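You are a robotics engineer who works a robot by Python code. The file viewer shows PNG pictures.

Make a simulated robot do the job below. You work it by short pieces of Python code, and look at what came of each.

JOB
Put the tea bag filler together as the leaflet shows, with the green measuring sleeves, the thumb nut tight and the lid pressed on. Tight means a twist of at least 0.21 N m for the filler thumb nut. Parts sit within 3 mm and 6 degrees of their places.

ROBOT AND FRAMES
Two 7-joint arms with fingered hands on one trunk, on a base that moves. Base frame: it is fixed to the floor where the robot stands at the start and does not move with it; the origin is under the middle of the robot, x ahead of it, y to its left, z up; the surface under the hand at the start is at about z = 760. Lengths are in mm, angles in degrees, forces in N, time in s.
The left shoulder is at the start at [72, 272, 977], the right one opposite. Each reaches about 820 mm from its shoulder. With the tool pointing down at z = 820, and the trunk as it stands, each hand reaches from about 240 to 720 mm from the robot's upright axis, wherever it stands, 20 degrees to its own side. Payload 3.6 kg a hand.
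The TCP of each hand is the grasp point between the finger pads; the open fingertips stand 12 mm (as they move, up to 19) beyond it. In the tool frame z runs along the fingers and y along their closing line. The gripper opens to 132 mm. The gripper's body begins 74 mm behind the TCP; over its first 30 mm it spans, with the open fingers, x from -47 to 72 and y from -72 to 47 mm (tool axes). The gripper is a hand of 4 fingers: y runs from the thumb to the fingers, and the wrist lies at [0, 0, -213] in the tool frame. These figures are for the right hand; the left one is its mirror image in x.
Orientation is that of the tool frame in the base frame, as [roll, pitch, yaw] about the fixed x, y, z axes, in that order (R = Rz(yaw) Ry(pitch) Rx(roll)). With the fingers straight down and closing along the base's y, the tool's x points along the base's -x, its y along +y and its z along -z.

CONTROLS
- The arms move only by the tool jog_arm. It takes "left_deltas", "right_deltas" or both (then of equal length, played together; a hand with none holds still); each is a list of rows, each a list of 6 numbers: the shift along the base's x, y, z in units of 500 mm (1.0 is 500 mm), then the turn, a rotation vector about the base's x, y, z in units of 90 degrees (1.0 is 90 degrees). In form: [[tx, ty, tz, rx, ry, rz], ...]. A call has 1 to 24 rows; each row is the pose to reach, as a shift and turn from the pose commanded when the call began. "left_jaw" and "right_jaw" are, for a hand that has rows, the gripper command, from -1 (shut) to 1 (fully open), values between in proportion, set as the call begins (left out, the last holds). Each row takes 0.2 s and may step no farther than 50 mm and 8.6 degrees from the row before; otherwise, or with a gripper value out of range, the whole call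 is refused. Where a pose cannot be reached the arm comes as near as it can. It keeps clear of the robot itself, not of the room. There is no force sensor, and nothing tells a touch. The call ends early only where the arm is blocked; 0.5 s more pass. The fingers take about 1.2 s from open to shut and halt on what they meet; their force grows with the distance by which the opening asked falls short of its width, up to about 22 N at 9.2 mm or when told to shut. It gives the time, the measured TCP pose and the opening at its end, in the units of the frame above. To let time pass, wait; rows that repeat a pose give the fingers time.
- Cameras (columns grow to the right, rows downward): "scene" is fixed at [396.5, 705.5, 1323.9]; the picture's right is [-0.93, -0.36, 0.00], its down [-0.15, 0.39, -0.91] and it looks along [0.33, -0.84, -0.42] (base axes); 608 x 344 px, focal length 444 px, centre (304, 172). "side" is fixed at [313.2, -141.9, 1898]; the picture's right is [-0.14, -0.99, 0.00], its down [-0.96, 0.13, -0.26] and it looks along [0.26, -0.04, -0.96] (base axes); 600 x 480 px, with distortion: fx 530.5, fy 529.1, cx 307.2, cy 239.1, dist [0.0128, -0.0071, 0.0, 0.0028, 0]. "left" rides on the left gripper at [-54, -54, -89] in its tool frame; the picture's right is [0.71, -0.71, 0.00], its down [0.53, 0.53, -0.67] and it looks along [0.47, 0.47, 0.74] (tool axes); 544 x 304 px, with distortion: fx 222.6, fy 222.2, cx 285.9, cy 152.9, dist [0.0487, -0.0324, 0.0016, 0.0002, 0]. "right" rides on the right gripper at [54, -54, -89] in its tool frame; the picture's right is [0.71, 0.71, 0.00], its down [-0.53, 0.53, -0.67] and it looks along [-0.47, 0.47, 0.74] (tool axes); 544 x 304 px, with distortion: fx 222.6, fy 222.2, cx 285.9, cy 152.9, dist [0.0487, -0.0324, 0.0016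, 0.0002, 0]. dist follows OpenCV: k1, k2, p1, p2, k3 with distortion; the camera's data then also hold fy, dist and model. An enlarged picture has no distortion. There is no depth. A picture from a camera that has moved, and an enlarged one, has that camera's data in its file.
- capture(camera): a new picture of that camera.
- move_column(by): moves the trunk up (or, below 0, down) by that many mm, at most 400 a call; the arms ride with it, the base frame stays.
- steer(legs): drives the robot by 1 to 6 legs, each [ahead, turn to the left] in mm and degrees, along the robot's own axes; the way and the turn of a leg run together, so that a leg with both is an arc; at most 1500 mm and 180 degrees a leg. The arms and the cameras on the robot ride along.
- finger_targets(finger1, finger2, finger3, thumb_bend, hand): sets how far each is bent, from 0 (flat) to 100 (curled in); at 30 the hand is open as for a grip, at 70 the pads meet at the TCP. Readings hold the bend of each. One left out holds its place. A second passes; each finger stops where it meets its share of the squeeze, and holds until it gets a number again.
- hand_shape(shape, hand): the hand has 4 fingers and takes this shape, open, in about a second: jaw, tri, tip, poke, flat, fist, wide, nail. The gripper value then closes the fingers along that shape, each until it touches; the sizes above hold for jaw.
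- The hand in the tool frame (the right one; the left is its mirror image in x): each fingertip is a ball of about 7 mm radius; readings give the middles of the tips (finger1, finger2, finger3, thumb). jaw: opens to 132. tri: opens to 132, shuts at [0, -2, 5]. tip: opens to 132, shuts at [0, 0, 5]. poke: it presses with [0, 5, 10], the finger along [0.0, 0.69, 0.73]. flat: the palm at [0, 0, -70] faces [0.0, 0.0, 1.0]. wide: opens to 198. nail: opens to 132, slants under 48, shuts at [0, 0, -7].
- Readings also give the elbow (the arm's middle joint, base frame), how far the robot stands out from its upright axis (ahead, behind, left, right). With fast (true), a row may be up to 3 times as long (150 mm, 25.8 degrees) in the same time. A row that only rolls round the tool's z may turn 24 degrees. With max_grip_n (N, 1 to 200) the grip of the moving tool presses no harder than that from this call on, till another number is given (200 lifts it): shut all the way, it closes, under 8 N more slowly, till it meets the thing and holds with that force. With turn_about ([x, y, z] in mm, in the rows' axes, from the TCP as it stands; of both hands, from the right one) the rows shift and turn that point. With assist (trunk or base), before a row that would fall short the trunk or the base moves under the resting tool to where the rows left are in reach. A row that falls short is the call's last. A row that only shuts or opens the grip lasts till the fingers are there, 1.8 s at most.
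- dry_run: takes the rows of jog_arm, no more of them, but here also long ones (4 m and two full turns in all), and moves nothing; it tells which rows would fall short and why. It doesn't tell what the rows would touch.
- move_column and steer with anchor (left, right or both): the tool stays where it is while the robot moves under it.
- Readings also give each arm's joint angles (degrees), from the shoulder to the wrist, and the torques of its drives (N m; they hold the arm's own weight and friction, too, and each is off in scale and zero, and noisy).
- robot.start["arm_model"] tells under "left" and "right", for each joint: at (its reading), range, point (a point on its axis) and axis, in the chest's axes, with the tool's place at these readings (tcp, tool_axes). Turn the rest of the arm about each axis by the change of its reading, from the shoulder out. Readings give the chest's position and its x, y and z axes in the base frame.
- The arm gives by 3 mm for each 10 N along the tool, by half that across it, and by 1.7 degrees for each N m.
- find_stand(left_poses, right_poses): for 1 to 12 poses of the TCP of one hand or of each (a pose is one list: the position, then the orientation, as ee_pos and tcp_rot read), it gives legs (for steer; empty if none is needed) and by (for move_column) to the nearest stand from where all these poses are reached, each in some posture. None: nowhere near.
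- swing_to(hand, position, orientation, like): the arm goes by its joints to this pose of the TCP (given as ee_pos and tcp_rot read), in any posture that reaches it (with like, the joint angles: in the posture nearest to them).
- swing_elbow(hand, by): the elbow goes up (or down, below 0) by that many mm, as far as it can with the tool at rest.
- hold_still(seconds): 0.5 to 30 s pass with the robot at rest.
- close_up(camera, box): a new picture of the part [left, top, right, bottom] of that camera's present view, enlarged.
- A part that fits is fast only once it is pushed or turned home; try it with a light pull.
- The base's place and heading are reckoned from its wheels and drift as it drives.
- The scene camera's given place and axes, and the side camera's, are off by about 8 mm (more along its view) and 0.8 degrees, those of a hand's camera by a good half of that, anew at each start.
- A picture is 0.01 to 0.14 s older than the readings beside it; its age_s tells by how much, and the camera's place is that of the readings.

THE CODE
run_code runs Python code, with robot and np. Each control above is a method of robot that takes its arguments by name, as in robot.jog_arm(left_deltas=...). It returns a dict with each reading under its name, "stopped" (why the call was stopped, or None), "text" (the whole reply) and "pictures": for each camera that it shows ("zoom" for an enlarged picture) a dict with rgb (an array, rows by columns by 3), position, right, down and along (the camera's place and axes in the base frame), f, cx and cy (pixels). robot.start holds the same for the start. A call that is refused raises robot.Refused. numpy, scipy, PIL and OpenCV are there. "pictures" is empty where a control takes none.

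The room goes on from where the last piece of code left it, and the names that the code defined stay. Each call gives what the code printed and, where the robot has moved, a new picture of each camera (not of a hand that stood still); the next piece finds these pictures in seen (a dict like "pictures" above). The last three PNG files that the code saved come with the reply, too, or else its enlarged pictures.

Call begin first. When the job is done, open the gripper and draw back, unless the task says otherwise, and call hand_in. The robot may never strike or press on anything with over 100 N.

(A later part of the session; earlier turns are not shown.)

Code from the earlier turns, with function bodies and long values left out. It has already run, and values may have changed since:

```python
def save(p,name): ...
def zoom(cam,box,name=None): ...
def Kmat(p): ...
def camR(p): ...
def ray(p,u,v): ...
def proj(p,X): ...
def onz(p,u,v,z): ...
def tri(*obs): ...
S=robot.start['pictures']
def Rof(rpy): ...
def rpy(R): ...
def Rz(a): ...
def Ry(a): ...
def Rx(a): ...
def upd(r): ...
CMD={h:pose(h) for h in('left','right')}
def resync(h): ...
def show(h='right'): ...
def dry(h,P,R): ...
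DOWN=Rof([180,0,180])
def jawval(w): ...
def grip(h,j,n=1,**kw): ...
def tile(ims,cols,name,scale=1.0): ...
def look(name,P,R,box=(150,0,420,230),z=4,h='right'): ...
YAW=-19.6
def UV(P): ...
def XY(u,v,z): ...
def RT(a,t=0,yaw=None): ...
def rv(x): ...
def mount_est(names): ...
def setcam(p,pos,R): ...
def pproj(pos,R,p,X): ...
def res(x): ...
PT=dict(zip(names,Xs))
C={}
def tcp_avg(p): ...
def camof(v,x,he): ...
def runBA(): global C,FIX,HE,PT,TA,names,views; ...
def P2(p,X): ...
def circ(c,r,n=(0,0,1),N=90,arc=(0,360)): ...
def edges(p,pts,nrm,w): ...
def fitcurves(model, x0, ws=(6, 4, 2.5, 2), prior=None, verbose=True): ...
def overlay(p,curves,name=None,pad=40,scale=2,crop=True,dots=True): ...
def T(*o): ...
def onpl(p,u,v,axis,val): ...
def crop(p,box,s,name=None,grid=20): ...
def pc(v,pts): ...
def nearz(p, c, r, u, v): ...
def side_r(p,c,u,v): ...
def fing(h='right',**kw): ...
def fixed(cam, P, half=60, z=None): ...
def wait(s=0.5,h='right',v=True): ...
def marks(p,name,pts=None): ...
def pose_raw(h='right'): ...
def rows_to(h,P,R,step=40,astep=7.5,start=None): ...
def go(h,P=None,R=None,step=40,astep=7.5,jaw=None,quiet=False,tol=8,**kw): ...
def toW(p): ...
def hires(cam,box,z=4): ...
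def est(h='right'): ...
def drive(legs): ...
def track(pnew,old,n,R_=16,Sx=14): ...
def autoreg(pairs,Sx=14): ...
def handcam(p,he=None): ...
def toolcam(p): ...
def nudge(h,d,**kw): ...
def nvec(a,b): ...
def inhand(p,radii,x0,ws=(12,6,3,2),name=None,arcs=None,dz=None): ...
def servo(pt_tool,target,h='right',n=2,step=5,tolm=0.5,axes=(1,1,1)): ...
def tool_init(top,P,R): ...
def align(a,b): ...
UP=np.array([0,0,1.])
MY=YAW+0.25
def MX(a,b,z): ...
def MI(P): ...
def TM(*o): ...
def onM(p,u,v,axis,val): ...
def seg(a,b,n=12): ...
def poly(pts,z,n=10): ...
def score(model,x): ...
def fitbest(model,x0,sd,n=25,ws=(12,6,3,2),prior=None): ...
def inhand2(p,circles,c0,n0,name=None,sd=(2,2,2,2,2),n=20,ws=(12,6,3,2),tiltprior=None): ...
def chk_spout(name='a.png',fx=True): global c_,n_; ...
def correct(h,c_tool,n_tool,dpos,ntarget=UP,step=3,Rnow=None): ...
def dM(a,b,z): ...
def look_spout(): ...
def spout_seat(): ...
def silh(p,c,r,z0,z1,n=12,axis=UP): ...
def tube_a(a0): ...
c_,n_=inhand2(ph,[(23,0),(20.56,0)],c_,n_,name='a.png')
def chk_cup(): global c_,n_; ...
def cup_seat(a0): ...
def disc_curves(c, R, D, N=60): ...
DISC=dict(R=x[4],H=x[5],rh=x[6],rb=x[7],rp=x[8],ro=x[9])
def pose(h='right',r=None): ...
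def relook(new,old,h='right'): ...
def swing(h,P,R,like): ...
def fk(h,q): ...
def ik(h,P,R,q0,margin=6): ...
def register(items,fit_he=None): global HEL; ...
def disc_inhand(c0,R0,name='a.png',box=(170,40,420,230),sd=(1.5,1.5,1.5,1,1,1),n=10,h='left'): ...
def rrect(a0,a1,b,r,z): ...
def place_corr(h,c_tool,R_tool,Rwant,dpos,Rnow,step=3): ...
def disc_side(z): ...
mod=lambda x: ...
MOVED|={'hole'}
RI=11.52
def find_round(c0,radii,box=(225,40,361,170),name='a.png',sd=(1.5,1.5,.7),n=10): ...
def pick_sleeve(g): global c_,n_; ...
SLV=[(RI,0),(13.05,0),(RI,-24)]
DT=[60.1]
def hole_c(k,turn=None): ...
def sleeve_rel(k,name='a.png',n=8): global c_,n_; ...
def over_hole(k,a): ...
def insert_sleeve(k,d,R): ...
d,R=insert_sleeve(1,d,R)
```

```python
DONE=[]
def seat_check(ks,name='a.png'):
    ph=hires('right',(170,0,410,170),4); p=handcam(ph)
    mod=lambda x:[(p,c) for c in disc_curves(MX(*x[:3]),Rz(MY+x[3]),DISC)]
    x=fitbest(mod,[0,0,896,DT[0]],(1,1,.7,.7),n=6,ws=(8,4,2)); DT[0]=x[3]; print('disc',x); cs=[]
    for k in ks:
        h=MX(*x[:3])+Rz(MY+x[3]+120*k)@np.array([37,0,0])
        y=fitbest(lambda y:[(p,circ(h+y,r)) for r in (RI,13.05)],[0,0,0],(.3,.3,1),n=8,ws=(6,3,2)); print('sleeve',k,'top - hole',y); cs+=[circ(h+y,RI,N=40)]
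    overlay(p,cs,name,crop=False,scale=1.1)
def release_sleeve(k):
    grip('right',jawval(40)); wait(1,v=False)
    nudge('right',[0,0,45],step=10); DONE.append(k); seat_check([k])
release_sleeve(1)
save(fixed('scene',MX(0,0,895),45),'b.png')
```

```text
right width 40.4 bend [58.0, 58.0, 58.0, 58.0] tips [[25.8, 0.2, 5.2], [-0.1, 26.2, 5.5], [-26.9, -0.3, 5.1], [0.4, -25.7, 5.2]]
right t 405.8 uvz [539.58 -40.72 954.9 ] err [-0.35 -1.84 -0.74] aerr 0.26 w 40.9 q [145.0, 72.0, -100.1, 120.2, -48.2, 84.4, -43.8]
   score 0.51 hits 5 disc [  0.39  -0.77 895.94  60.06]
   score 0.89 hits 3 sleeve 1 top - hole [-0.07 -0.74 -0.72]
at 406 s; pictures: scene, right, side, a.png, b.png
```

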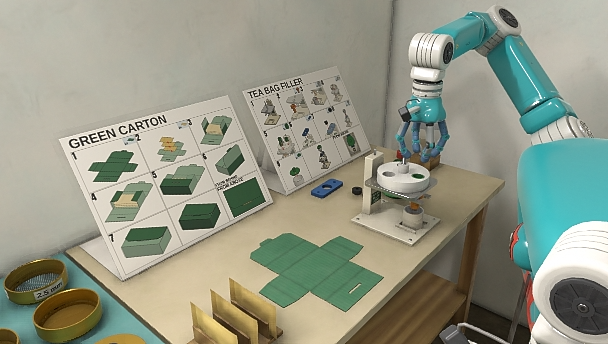

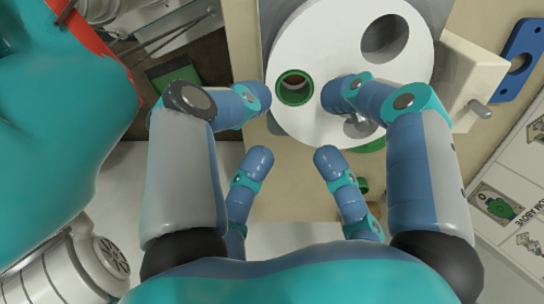

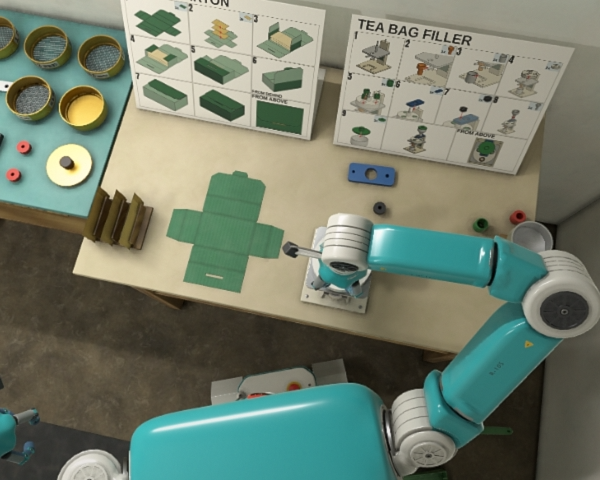

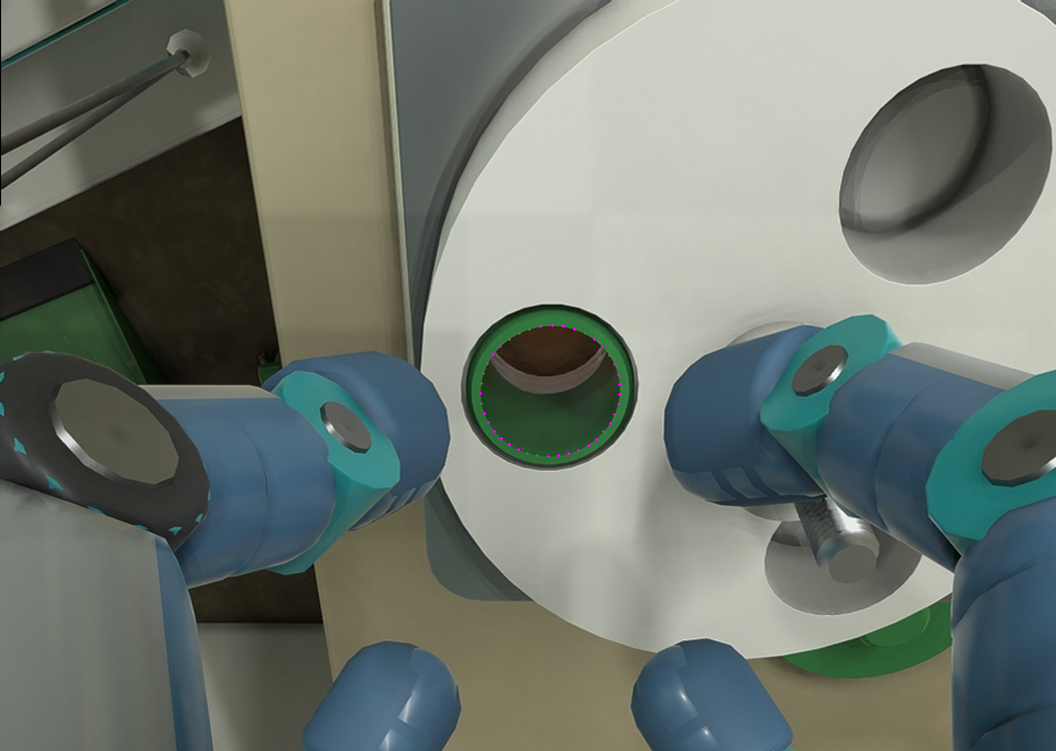

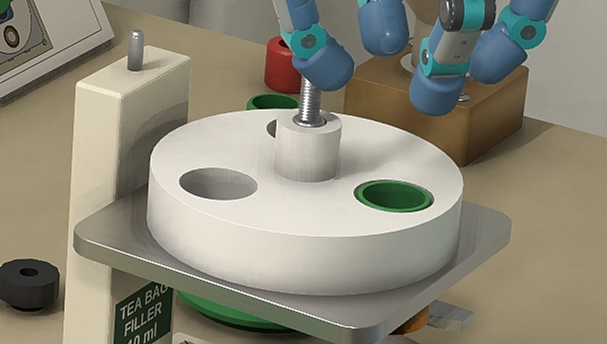

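```python
def to_sleeve(g,a):
    Rg=RT(a)
    nudge('right',[0,0,1000-CMD['right'][0][2]],step=25,quiet=True)
    go('right',XY(640,-200,1000),Rg,jaw=jawval(48),quiet=True)
    go('right',g+[0,0,165],Rg,quiet=True)
    go('right',g+[0,0,40]+XY(-.5,2,0),Rg,step=25)
to_sleeve(PT['g3'],235)
save(fixed('scene',PT['g3']+[0,0,80],90),'b.png')
pick_sleeve(PT['g3']); MOVED.add('g3')
```

```text
right t 412.2 uvz [ 677.07 -298.46  825.3 ] err [ 1.48 -2.16  1.73] aerr 0.64 w 48.6 q [122.2, 109.2, -111.1, 114.6, -75.4, 84.0, -97.8]
   score 0.99 hits 7 found [ 676.37 -298.3   783.64] expected [ 676.08 -298.3   783.57] tcp [ 676.74 -298.25  824.25]
   score 0.99 hits 7 found [ 676.17 -299.14  783.6 ] expected [ 676.37 -298.3   783.64] tcp [ 674.67 -298.31  790.53]
right t 414.1 uvz [ 677.42 -298.55  781.6 ] err [ 0.71 -1.36 -1.12] aerr 0.61 w 48.6 q [116.8, 108.2, -113.2, 115.9, -78.2, 76.6, -97.2]
right width 25.2 bend [64.0, 64.0, 62.0, 62.0] tips [[17.1, -0.7, 4.9], [0.9, 16.8, 5.3], [-20.1, 0.0, 4.0], [-0.1, -18.8, 4.4]]
w 26.5 bend [64.0, 64.0, 62.0, 62.0] tips [[17.1, -0.7, 4.9], [0.9, 16.8, 5.3], [-20.1, 0.0, 4.0], [-0.1, -18.8, 4.4]]
right t 417.9 uvz [ 678.86 -298.14  814.4 ] err [ 2.16 -0.96  1.68] aerr 0.66 w 26.6 q [119.2, 109.3, -109.7, 115.1, -76.0, 82.3, -97.8]
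   score 0.83 hits 5 in tool [-1.56 -0.74 -1.64] n [ 0.   -0.01 -1.  ]
at 418 s; pictures: scene, right, side, b.png, a.png
```

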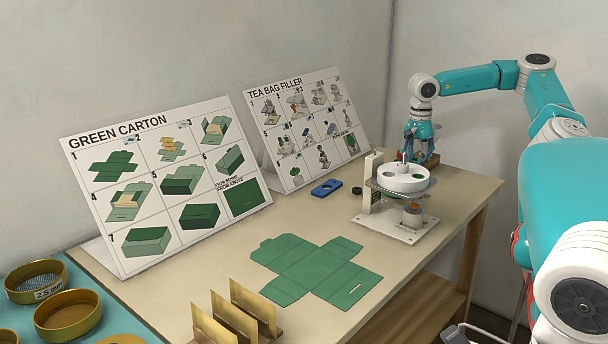

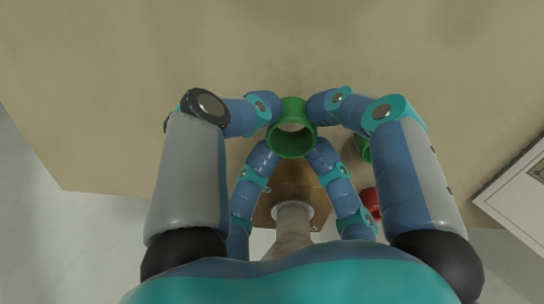

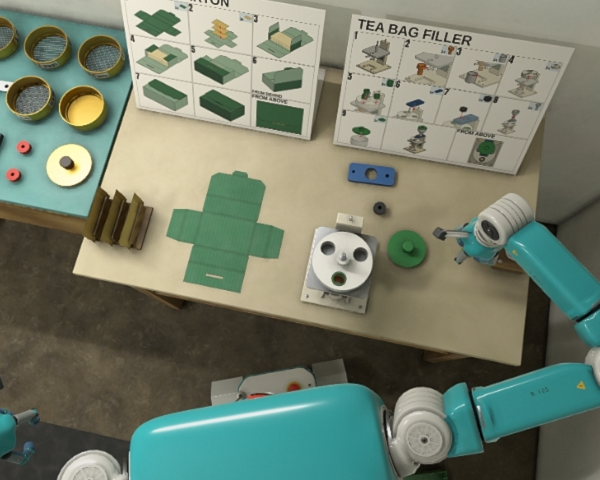

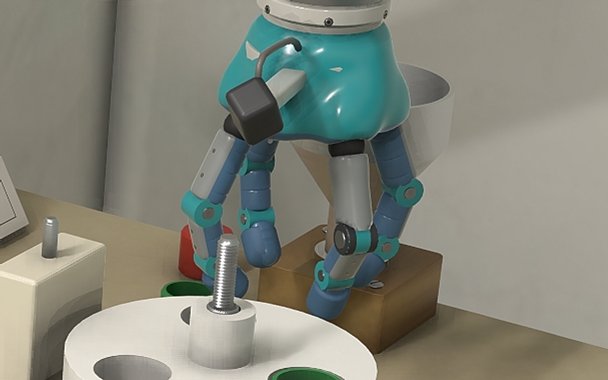

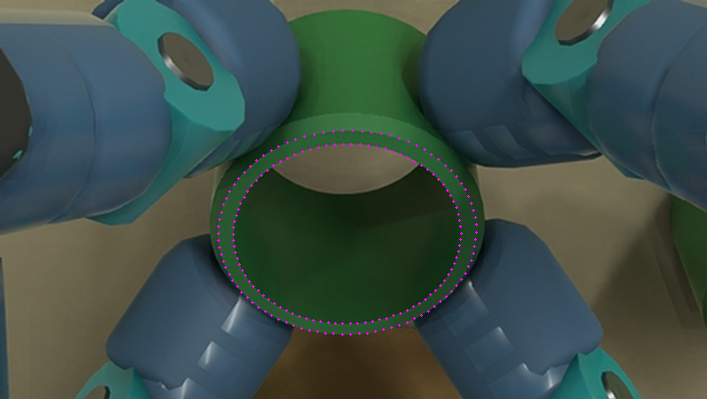

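```python
over_hole(0,285)
d,R=sleeve_rel(0)
```

```text
right t 426.0 uvz [596.94  -6.95 926.6 ] err [ 1.13 -1.53  0.25] aerr 0.45 w 25.4 q [134.4, 65.4, -98.0, 109.7, -54.8, 83.5, -107.9]
   score 0.64 hits 6 in tool [-1.37 -0.02 -1.22] n [ 0.02  0.02 -1.  ]
   score 0.24 hits 3 disc [  0.28  -1.3  896.24  60.04] hole - foot [-0.27 -1.25 -7.46] tilt [1.13 1.18]
at 427 s; pictures: scene, right, side, a.png
```

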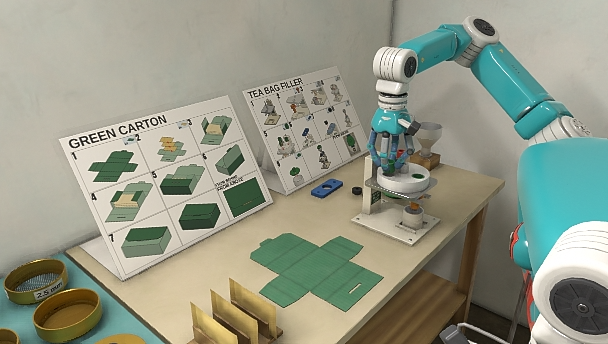

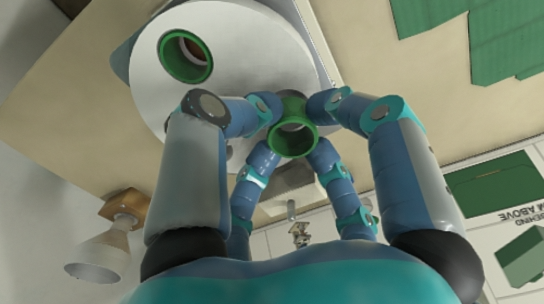

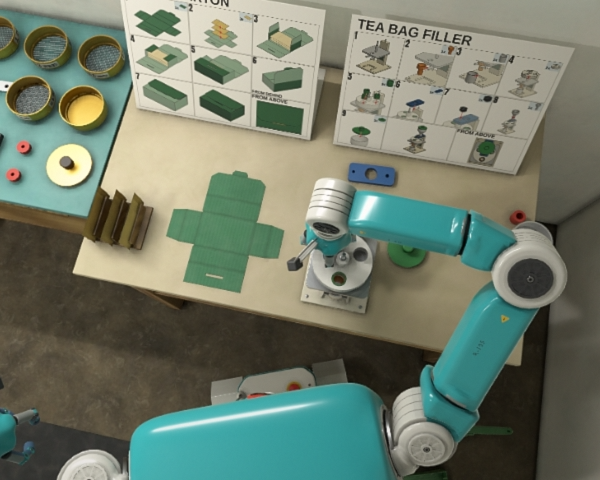

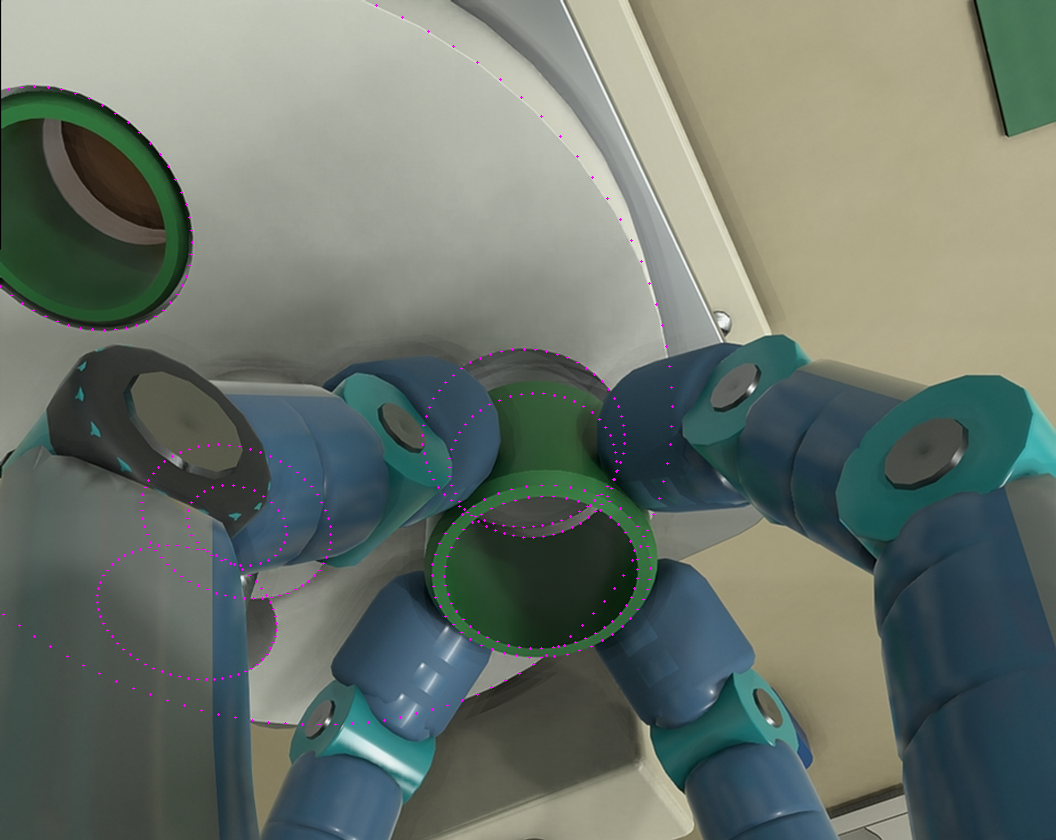

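```python
d,R=insert_sleeve(0,d,R)
if d[2]>6.5 and np.linalg.norm(d[:2])<0.9: release_sleeve(0)
save(fixed('scene',MX(0,0,895),45),'b.png')
```

```text
right t 427.4 uvz [595.17  -8.84 921.6 ] err [ 0.07 -1.69  0.67] aerr 0.44 w 25.4 q [134.4, 66.7, -97.9, 112.3, -56.6, 81.7, -106.7]
   score 0.65 hits 5 in tool [-1.44 -0.03 -1.37] n [ 0.01  0.02 -1.  ]
   score 0.24 hits 2 disc [  0.33  -1.17 896.04  60.1 ] hole - foot [-0.08  0.59 -1.97] tilt [-0.18 -0.7 ]
   score 0.65 hits 5 in tool [-1.48 -0.03 -1.29] n [-0.    0.02 -1.  ]
   score 0.22 hits 5 disc [ -0.    -1.35 895.81  60.11] hole - foot [ 0.03 -0.18 -1.88] tilt [-0.09 -1.11]
right t 431.1 uvz [595.98  -8.45 911.7 ] err [ 0.95 -1.8   0.16] aerr 0.44 w 25.4 q [133.3, 66.5, -98.2, 113.0, -57.6, 80.6, -106.2]
w 25.5 bend [64.0, 63.0, 62.0, 62.0] tips [[17.0, -0.4, 5.7], [0.2, 18.6, 5.1], [-20.3, 0.0, 4.6], [-0.3, -19.4, 4.6]]
   score 0.67 hits 6 in tool [-1.29 -0.05 -1.26] n [ 0.01  0.02 -1.  ]
   score 0.20 hits 2 disc [ -0.16  -1.59 896.22  60.1 ] hole - foot [-0.18 -0.22  6.71] tilt [-0.26 -0.25]
right width 40.1 bend [58.0, 58.0, 58.0, 58.0] tips [[27.0, -0.4, 6.7], [-0.1, 26.5, 5.3], [-25.6, -0.1, 4.6], [0.0, -25.7, 5.0]]
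right t 435.1 uvz [594.88  -8.63 956.9 ] err [-0.15 -1.98  0.36] aerr 0.44 w 38.6 q [137.5, 66.6, -96.7, 108.1, -53.2, 86.3, -108.7]
   score 0.43 hits 5 disc [ -0.57  -0.57 896.3   60.07]
   score 0.93 hits 6 sleeve 0 top - hole [ 0.79 -0.69 -0.94]
at 435 s; pictures: scene, right, side, a.png, b.png
```

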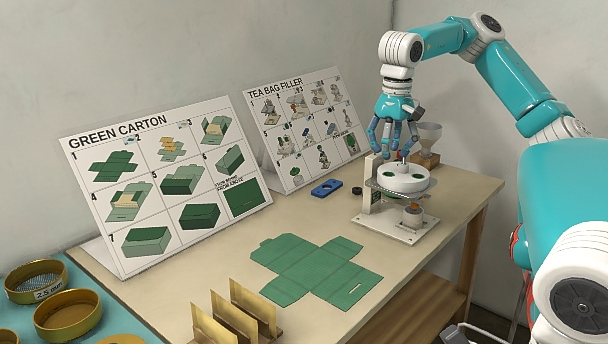

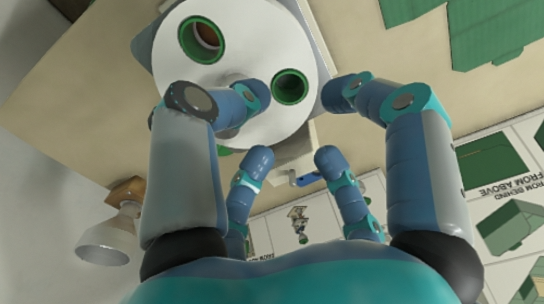

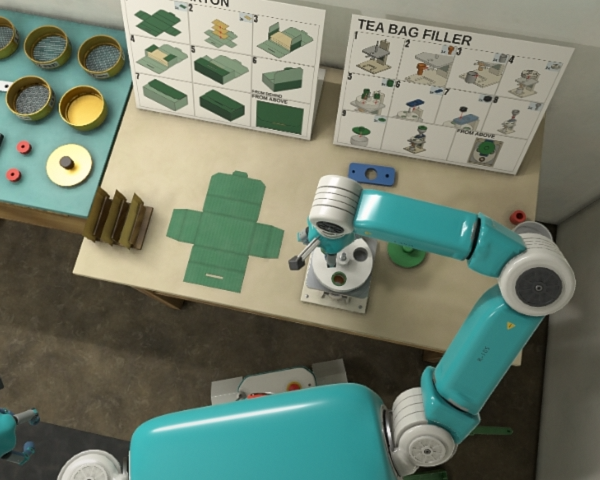

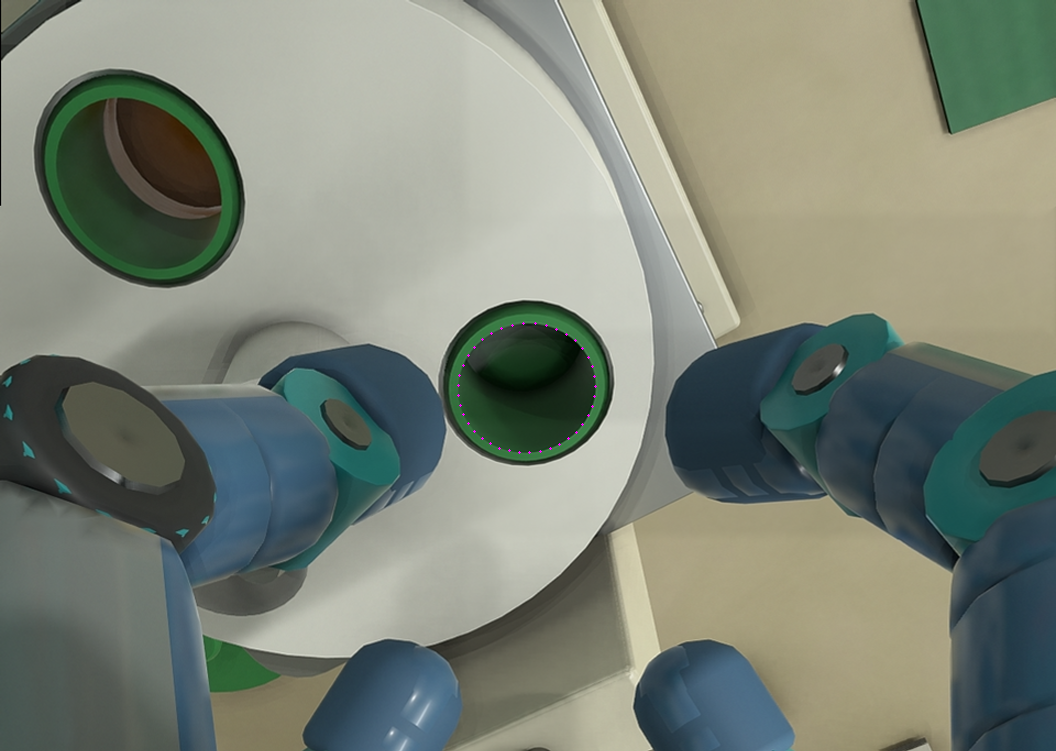

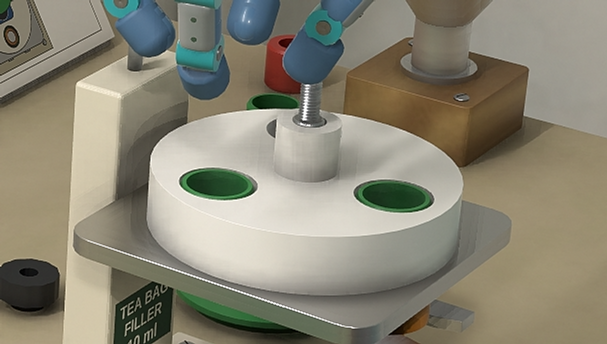

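```python
to_sleeve(PT['g2'],188)
save(fixed('side',PT['g2']+[-20,-30,80],90),'b.png')
x,P=find_round(PT['g2'],[(RI,0)],box=(170,20,410,230))
```

```text
right t 442.7 uvz [ 746.33 -325.57  824.3 ] err [-0.1  -2.14  0.61] aerr 0.30 w 47.0 q [126.7, 100.4, -121.6, 95.1, -71.1, 81.1, -64.4]
   score 0.96 hits 9 found [ 746.97 -325.46  784.25] expected [ 746.93 -325.43  783.69] tcp [ 745.81 -325.69  825.02]
at 443 s; pictures: scene, right, side, b.png, a.png
```

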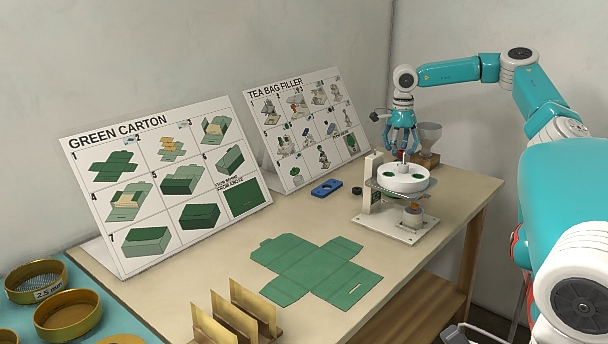

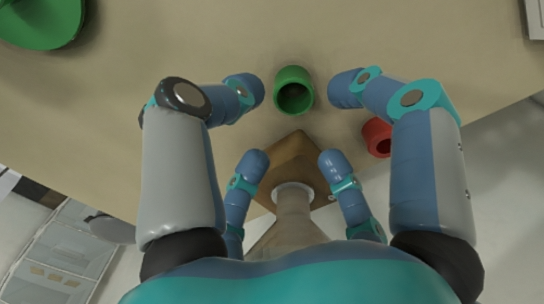

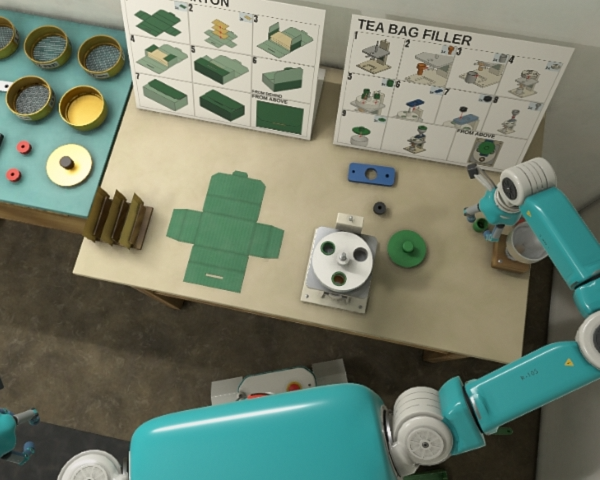

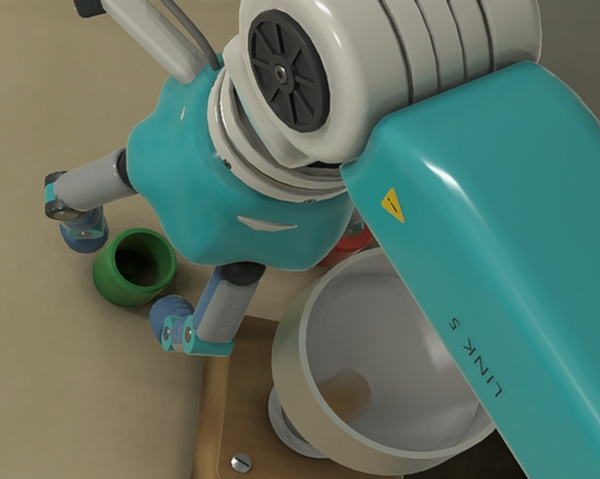

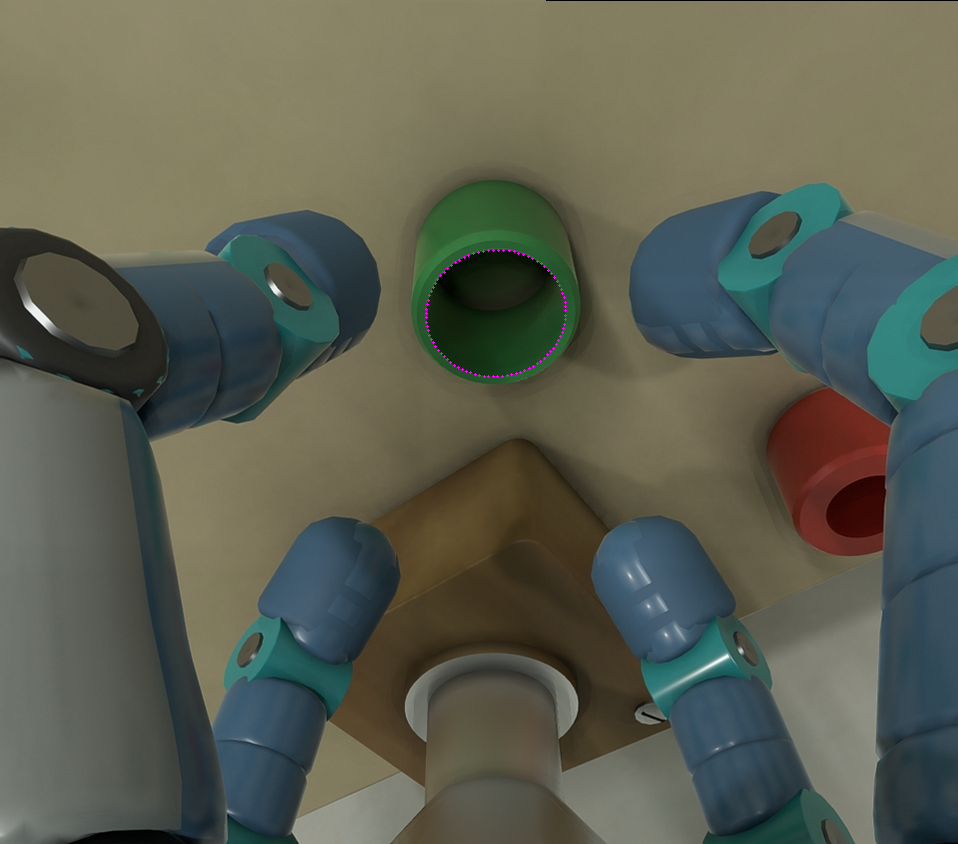

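```python
pick_sleeve(PT['g2']); MOVED.add('g2')
over_hole(2,165)
d,R=sleeve_rel(2)
```

```text
score 0.96 hits 6 found [ 746.95 -325.49  784.2 ] expected [ 746.93 -325.43  783.69] tcp [ 745.81 -325.69  825.02]
   score 0.99 hits 7 found [ 747.64 -325.25  783.54] expected [ 746.95 -325.49  784.2 ] tcp [ 746.77 -325.28  790.58]
right t 444.9 uvz [ 748.11 -324.    784.1 ] err [-0.33 -0.79  1.58] aerr 0.30 w 47.0 q [121.0, 99.0, -122.5, 96.1, -71.7, 74.0, -64.0]
right width 20.9 bend [64.0, 62.0, 62.0, 64.0] tips [[17.1, -0.8, 5.0], [0.1, 21.0, 5.5], [-19.7, -0.4, 6.4], [-0.4, -17.3, 5.5]]
w 21.1 bend [64.0, 62.0, 62.0, 64.0] tips [[16.4, 0.0, 5.3], [0.3, 19.0, 5.6], [-19.7, -0.2, 5.2], [0.2, -16.2, 5.1]]
right t 448.2 uvz [ 747.98 -323.93  813.5 ] err [-0.46 -0.73  0.98] aerr 0.30 w 21.1 q [123.7, 100.0, -120.1, 95.2, -71.4, 79.4, -64.3]
   score 0.86 hits 1 in tool [-1.51  1.88 -1.2 ] n [-0.    0.02 -1.  ]
right t 455.7 uvz [598.48 -70.31 925.9 ] err [ 0.67 -0.51 -0.86] aerr 0.29 w 21.8 q [144.2, 75.2, -110.6, 116.5, -53.2, 82.7, 5.1]
   score 0.65 hits 4 in tool [-0.83  1.67 -1.28] n [ 0.03  0.01 -1.  ]
   score 0.25 hits 4 disc [  0.84  -0.6  895.45  60.01] hole - foot [ 1.54 -0.61 -8.09] tilt [1.8  0.31]
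at 456 s; pictures: scene, right, side, a.png
```

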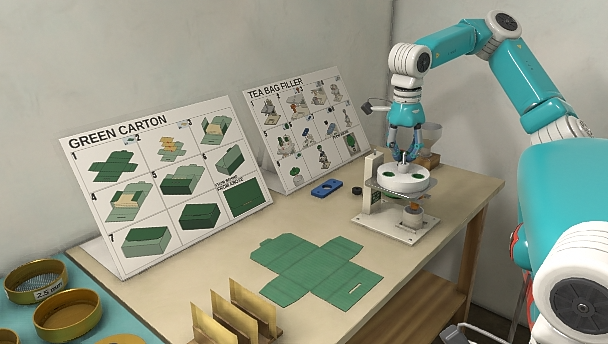

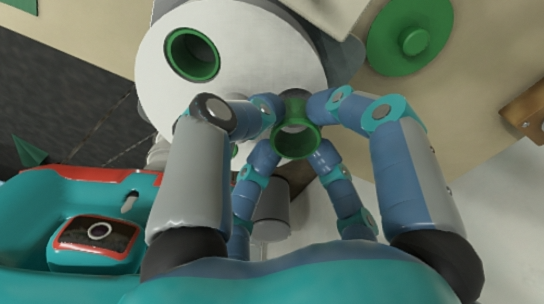

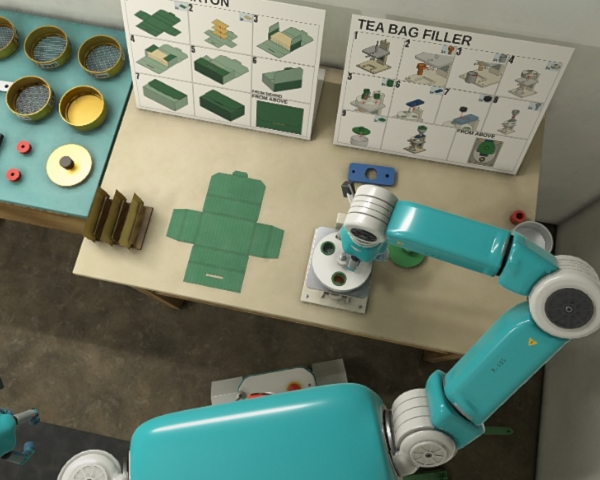

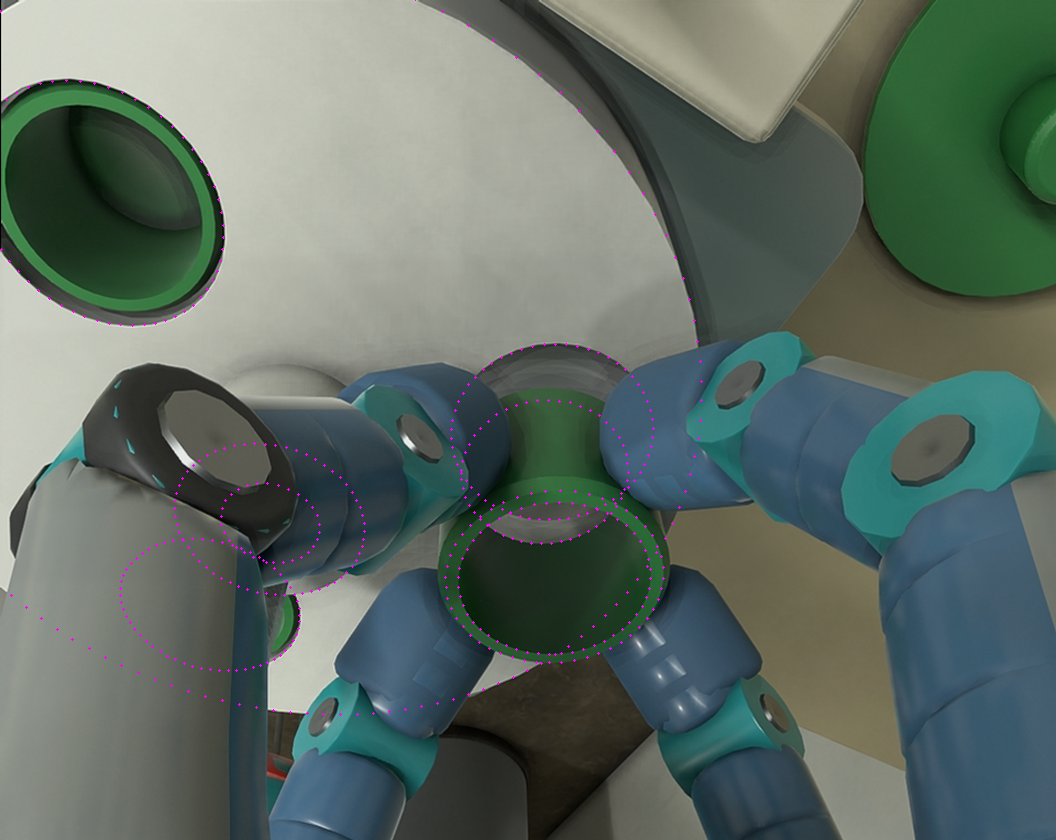

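```python
d,R=insert_sleeve(2,d,R)
if d[2]>6.0 and np.linalg.norm(d[:2])<0.9: release_sleeve(2)
save(fixed('scene',MX(0,0,895),45),'b.png')
```

```text
right t 457.3 uvz [599.55 -72.16 921.4 ] err [ 0.91 -1.63  0.67] aerr 0.19 w 22.0 q [144.1, 75.6, -110.8, 118.3, -55.4, 81.3, 6.4]
   score 0.66 hits 7 in tool [-1.1   1.61 -1.31] n [ 0.01  0.01 -1.  ]
   score 0.25 hits 4 disc [  0.76  -0.67 895.8   60.12] hole - foot [-0.62 -0.4  -2.14] tilt [-0.93  0.18]
   score 0.66 hits 6 in tool [-1.13  1.55 -1.33] n [ 0.01  0.01 -1.  ]
   score 0.25 hits 3 disc [  1.08  -1.82 895.68  60.07] hole - foot [ 0.17 -0.35 -2.11] tilt [-0.96  0.41]
right t 460.9 uvz [598.15 -73.29 911.6 ] err [ 0.04 -2.18  0.48] aerr 0.19 w 22.2 q [143.1, 75.8, -111.0, 119.5, -56.4, 80.0, 7.1]
w 21.9 bend [64.0, 62.0, 63.0, 64.0] tips [[16.5, 0.1, 5.6], [0.7, 18.3, 5.5], [-19.0, -0.4, 4.8], [0.6, -16.4, 4.9]]
   score 0.67 hits 7 in tool [-1.04  1.54 -1.22] n [ 0.01  0.01 -1.  ]
   score 0.23 hits 2 disc [  0.68  -1.21 896.1   60.04] hole - foot [0.08 0.33 7.68] tilt [-0.59  0.21]
right width 38.8 bend [58.0, 58.0, 58.0, 58.0] tips [[26.7, 0.4, 6.0], [0.0, 26.9, 4.7], [-26.3, 0.4, 5.7], [0.1, -27.2, 5.0]]
right t 465.0 uvz [599.36 -73.71 957.5 ] err [ 1.25 -2.6   1.38] aerr 0.19 w 39.3 q [146.1, 75.8, -107.9, 114.3, -52.4, 86.9, 4.9]
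   score 0.47 hits 6 disc [  0.62  -1.69 896.64  60.06]
   score 0.94 hits 5 sleeve 2 top - hole [-0.23 -0.02 -0.96]
at 465 s; pictures: scene, right, side, a.png, b.png
```

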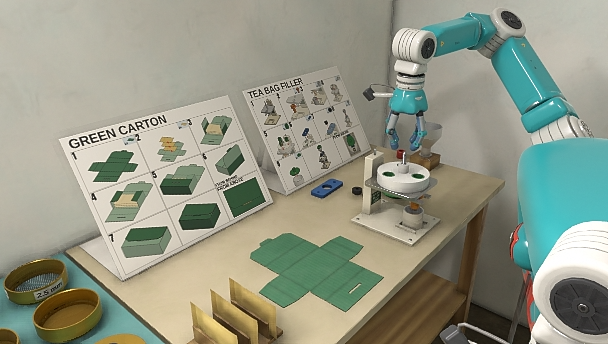

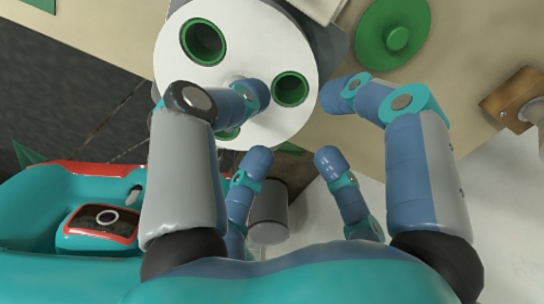

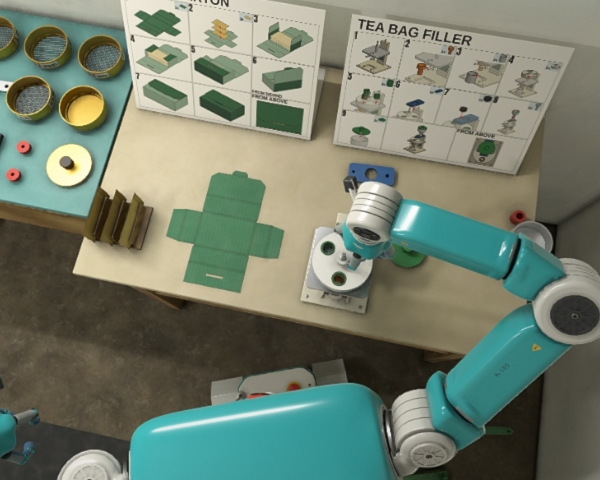

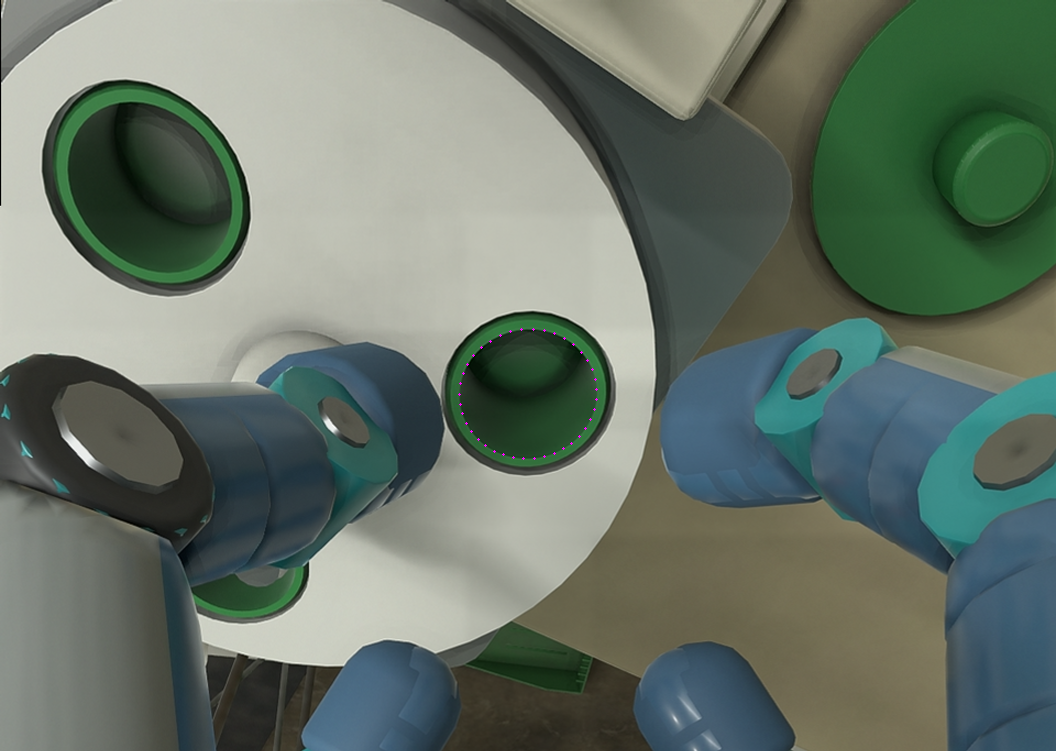

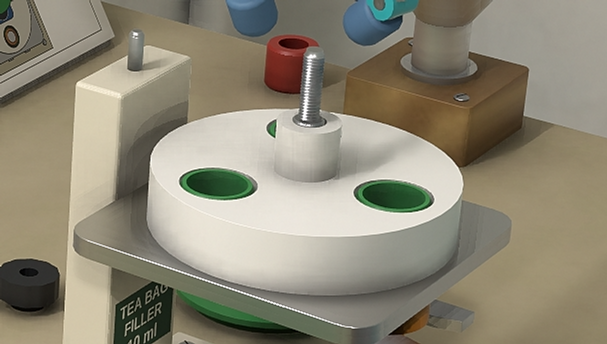

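```python
print('leaflet foot',[UV(onz(C['side'],*q,760)) for q in[(400,9),(520,28),(700,60),(935,101)]])
ss=setcam(S['side'],*FIX['side']); sc=setcam(S['scene'],*FIX['scene'])
print('leaflet top corners',UV(tri((ss,353,13),(sc,243,92))[0]),UV(tri((ss,574,48),(sc,335,66))[0]))
bdir=PT['b1']-PT['b2']; bang=np.degrees(np.arctan2(bdir[1],bdir[0])); print(bang-YAW,np.linalg.norm(bdir))
Gb=PT['b2']+bdir/np.linalg.norm(bdir)*33
Rb=Rz(bang)@Rz(135)@DOWN
nudge('right',[0,0,1000-CMD['right'][0][2]],step=25,quiet=True)
print(dry('right',Gb+[0,0,130],Rb)[:100])
go('right',XY(745,-70,985),Rb,jaw=jawval(80))
go('right',Gb+XY(-30,0,130),Rb,step=25)
go('right',Gb+XY(-0.5,2,60),Rb,step=20)
ph=hires('right',(170,0,410,200),4); p=handcam(ph); marks(p,'a.png')
```

```text
leaflet foot [array([880.65, -79.55, 760.  ]), array([ 883.03, -149.89,  760.  ]), array([ 884.4 , -254.96,  760.  ]), array([ 886.66, -390.66,  760.  ])]
leaflet top corners [1029.61   33.2  1023.97] [1038.38 -383.35 1025.15]
93.83224059749693 76.99776701491683
every row is in reach
right fingertips at the last pose, as now bent (base frame): [[772.0, -327.0, 
right t 468.2 uvz [745.7  -72.22 985.6 ] err [ 0.7  -2.22  0.6 ] aerr 0.32 w 79.6 q [131.4, 65.4, -100.1, 75.7, -58.7, 98.8, -82.1]
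right t 469.4 uvz [788.38 -73.05 900.1 ] err [-1.12 -0.71  0.14] aerr 0.32 w 79.6 q [121.1, 63.4, -100.8, 73.5, -63.1, 89.9, -86.1]
right t 471.0 uvz [818.62 -71.36 830.2 ] err [-0.38 -1.01  0.24] aerr 0.23 w 79.6 q [114.1, 59.4, -103.3, 68.4, -64.3, 82.4, -89.8]
b1 [496.9  80.7]; b2 [489.3 504.2]; bc [492.1 334.1]; nut [ 78.7 483.9];
at 471 s; pictures: scene, right, side, a.png
```

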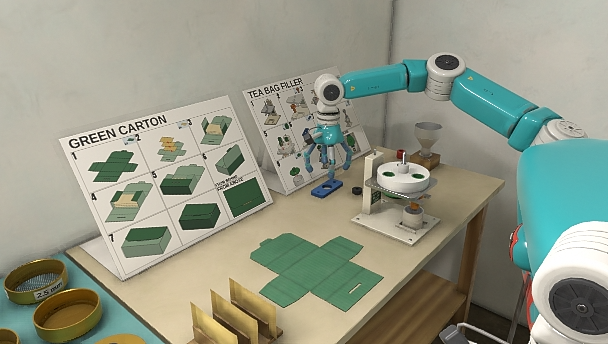

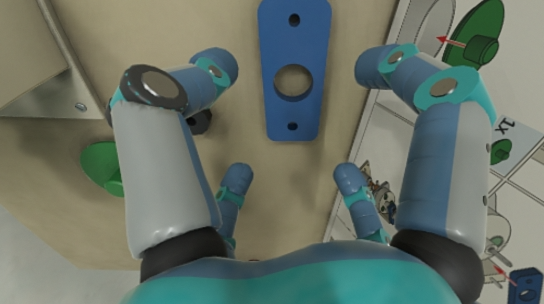

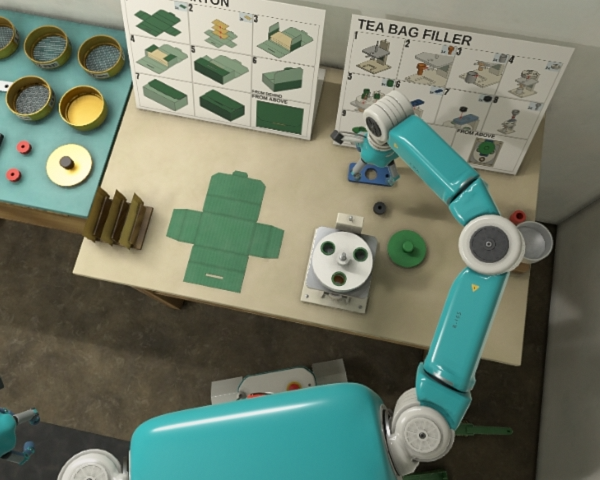

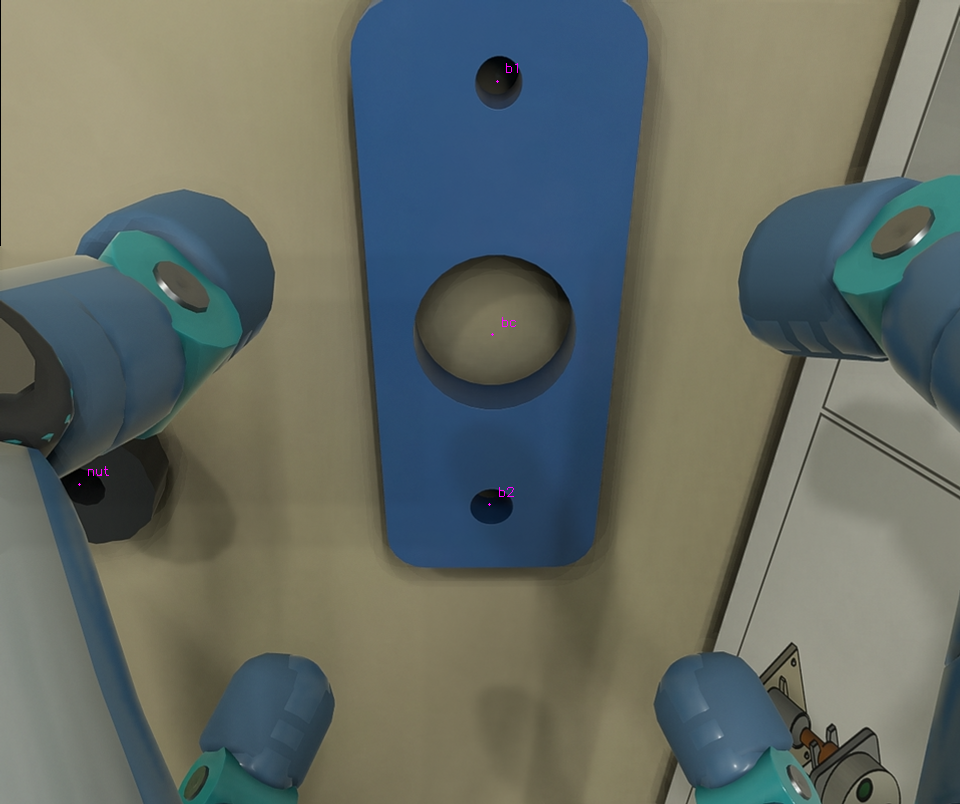

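```python
BR=dict(w=22.,e0=-18.,e1=89.,r2=4.15,r1=3.27,rc=14.4)
def br_curves(c,R,B=None):
    # c: centre of the spindle hole on the top face; R x-axis points to the pin hole
    B=B or BR; n=R[:,2]; L=lambda a,b,z=0:c+R@np.array([a,b,z])
    return [circ(L(0,0),B['r2'],n,N=36),circ(L(77,0),B['r1'],n,N=36),circ(L(37,0),B['rc'],n,N=80),seg(L(B['e0']+9,B['w']),L(B['e1']-9,B['w']),50),seg(L(B['e0']+9,-B['w']),L(B['e1']-9,-B['w']),50),seg(L(B['e0'],-13),L(B['e0'],13),16),seg(L(B['e1'],-13),L(B['e1'],13),16)]
print(onz(p,490,567.5,770)-PT['b2'],UV(onz(C['side'],278,85,770)-PT['b1']))
def mod(x):
    B=dict(w=x[4],e0=x[5],e1=x[6],r2=x[7],r1=x[8],rc=x[9]); return [(p,c) for c in br_curves(x[:3],Rz(x[3]),B)]
x=fitbest(mod,np.r_[PT['b2'],bang,22,-17,88,4.15,3.27,14.4],(.5,.5,.2,.3,.5,1.5,1,.1,.1,.1),n=14,ws=(8,4,2)); print(UV(x[:3]),x[3:])
BR=dict(w=x[4],e0=x[5],e1=87.5,r2=x[7],r1=x[8],rc=x[9]); b2w=x[:3]; bang=x[3]
overlay(p,[c for _,c in mod(x)],'a.png',crop=False,scale=1.2)
```

```text
[ -4.26 -16.13   0.01] [-1.24  9.71  0.1 ]
   score 0.91 hits 2 [ 822.06 -105.37  770.61] [ 74.37  22.   -16.07  74.67   4.37   3.49  14.51]
at 471 s; pictures: a.png
```

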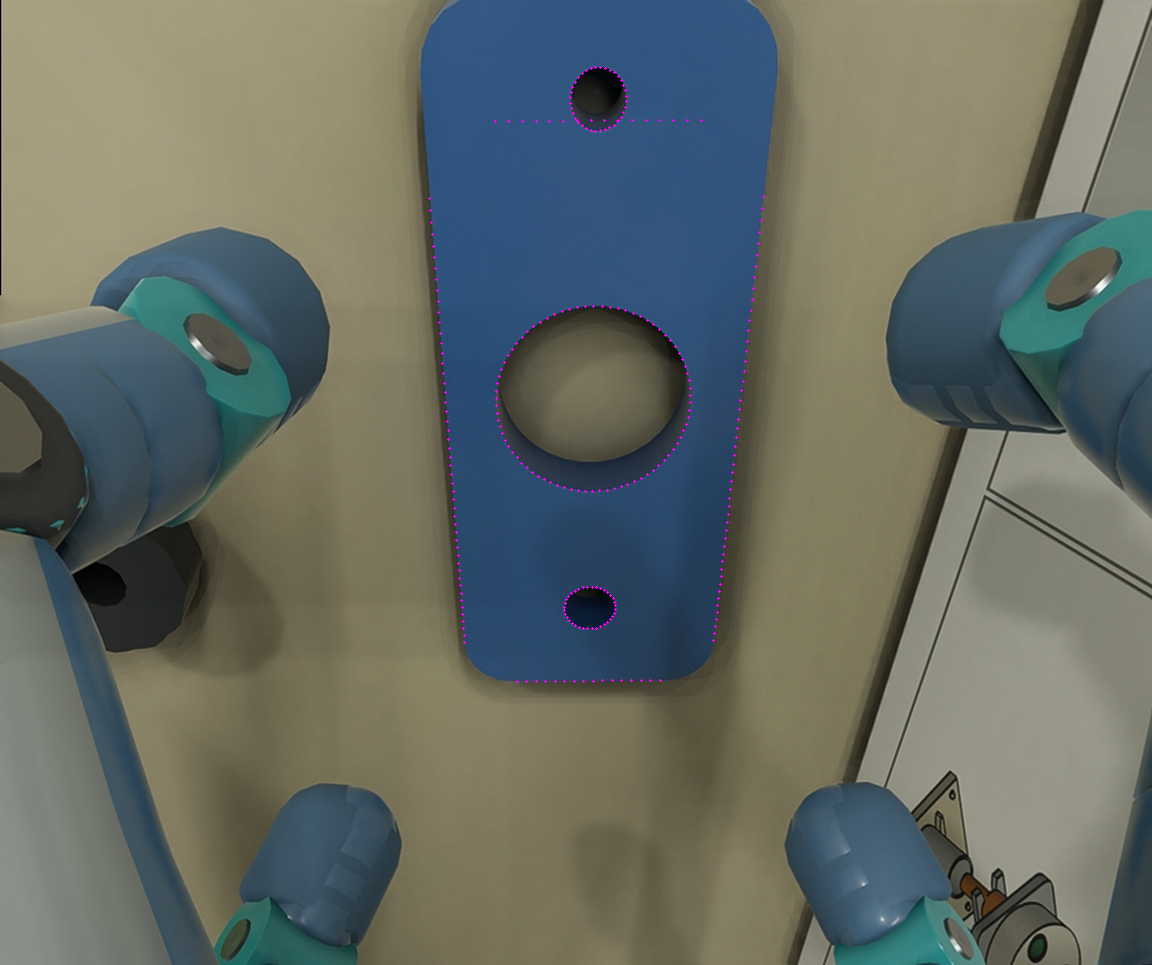

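```python
def br_inhand(c0,R0,name='a.png',sd=(1,1,1,.8,.8,.8),n=10,box=(170,0,410,200)):
    ph=hires('right',box,4); q=toolcam(ph)
    mod=lambda x:[(q,c) for c in br_curves(x[:3],rv(x[3:])@R0)]
    x=fitbest(mod,np.r_[c0,0,0,0],sd,n=n); Rd=rv(x[3:])@R0; P,R=tcp_avg(ph); Rw=Rz(-MY)@R@Rd
    print('grip point in tool',x[:3]+Rd@[33,0,0],'| machine frame: hole',MI(P+R@x[:3]),'tilt',Rw[:2,2]*57.3,'turn %.1f'%np.degrees(np.arctan2(Rw[1,0],Rw[0,0])))
    if name: overlay(q,[c for _,c in mod(x)],name,crop=False,scale=1)
    return x[:3],Rd,ph
Gb=b2w+Rz(bang)@np.array([33,0,0]); rel=Gb+[0,0,2.3]-p['T'][0]
nudge('right',rel+[0,0,10],step=12,quiet=True)
P,R=est(); bc_,bR_,ph=br_inhand(R.T@(b2w-P),R.T@Rz(bang),name=None)
g=bc_+bR_@[33,0,0]; nudge('right',R@(g-[0,0,2.0]),step=3); wait(.5)
bc_,bR_,ph=br_inhand(bc_-(g-[0,0,2.0]),bR_)
```

```text
score 0.88 hits 9 grip point in tool [ 0.36 -0.56 12.12] | machine frame: hole [244.11 -65.82 770.26] tilt [-0.08 -0.01] turn 93.6
right t 473.5 uvz [819.78 -72.86 773.5 ] err [-0.   -1.71  1.11] aerr 0.23 w 79.5 q [108.5, 58.7, -103.6, 70.2, -66.6, 76.2, -88.8]
w 79.6 bend [46.0, 46.0, 46.0, 46.0] tips [[45.5, 0.4, 5.3], [-0.1, 45.5, 5.0], [-46.5, 0.2, 5.2], [0.0, -46.6, 5.4]]
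   score 0.87 hits 8 grip point in tool [-0.15 -0.36  2.6 ] | machine frame: hole [243.69 -65.58 769.91] tilt [-0.03 -0.02] turn 93.7
at 474 s; pictures: scene, right, side, a.png
```

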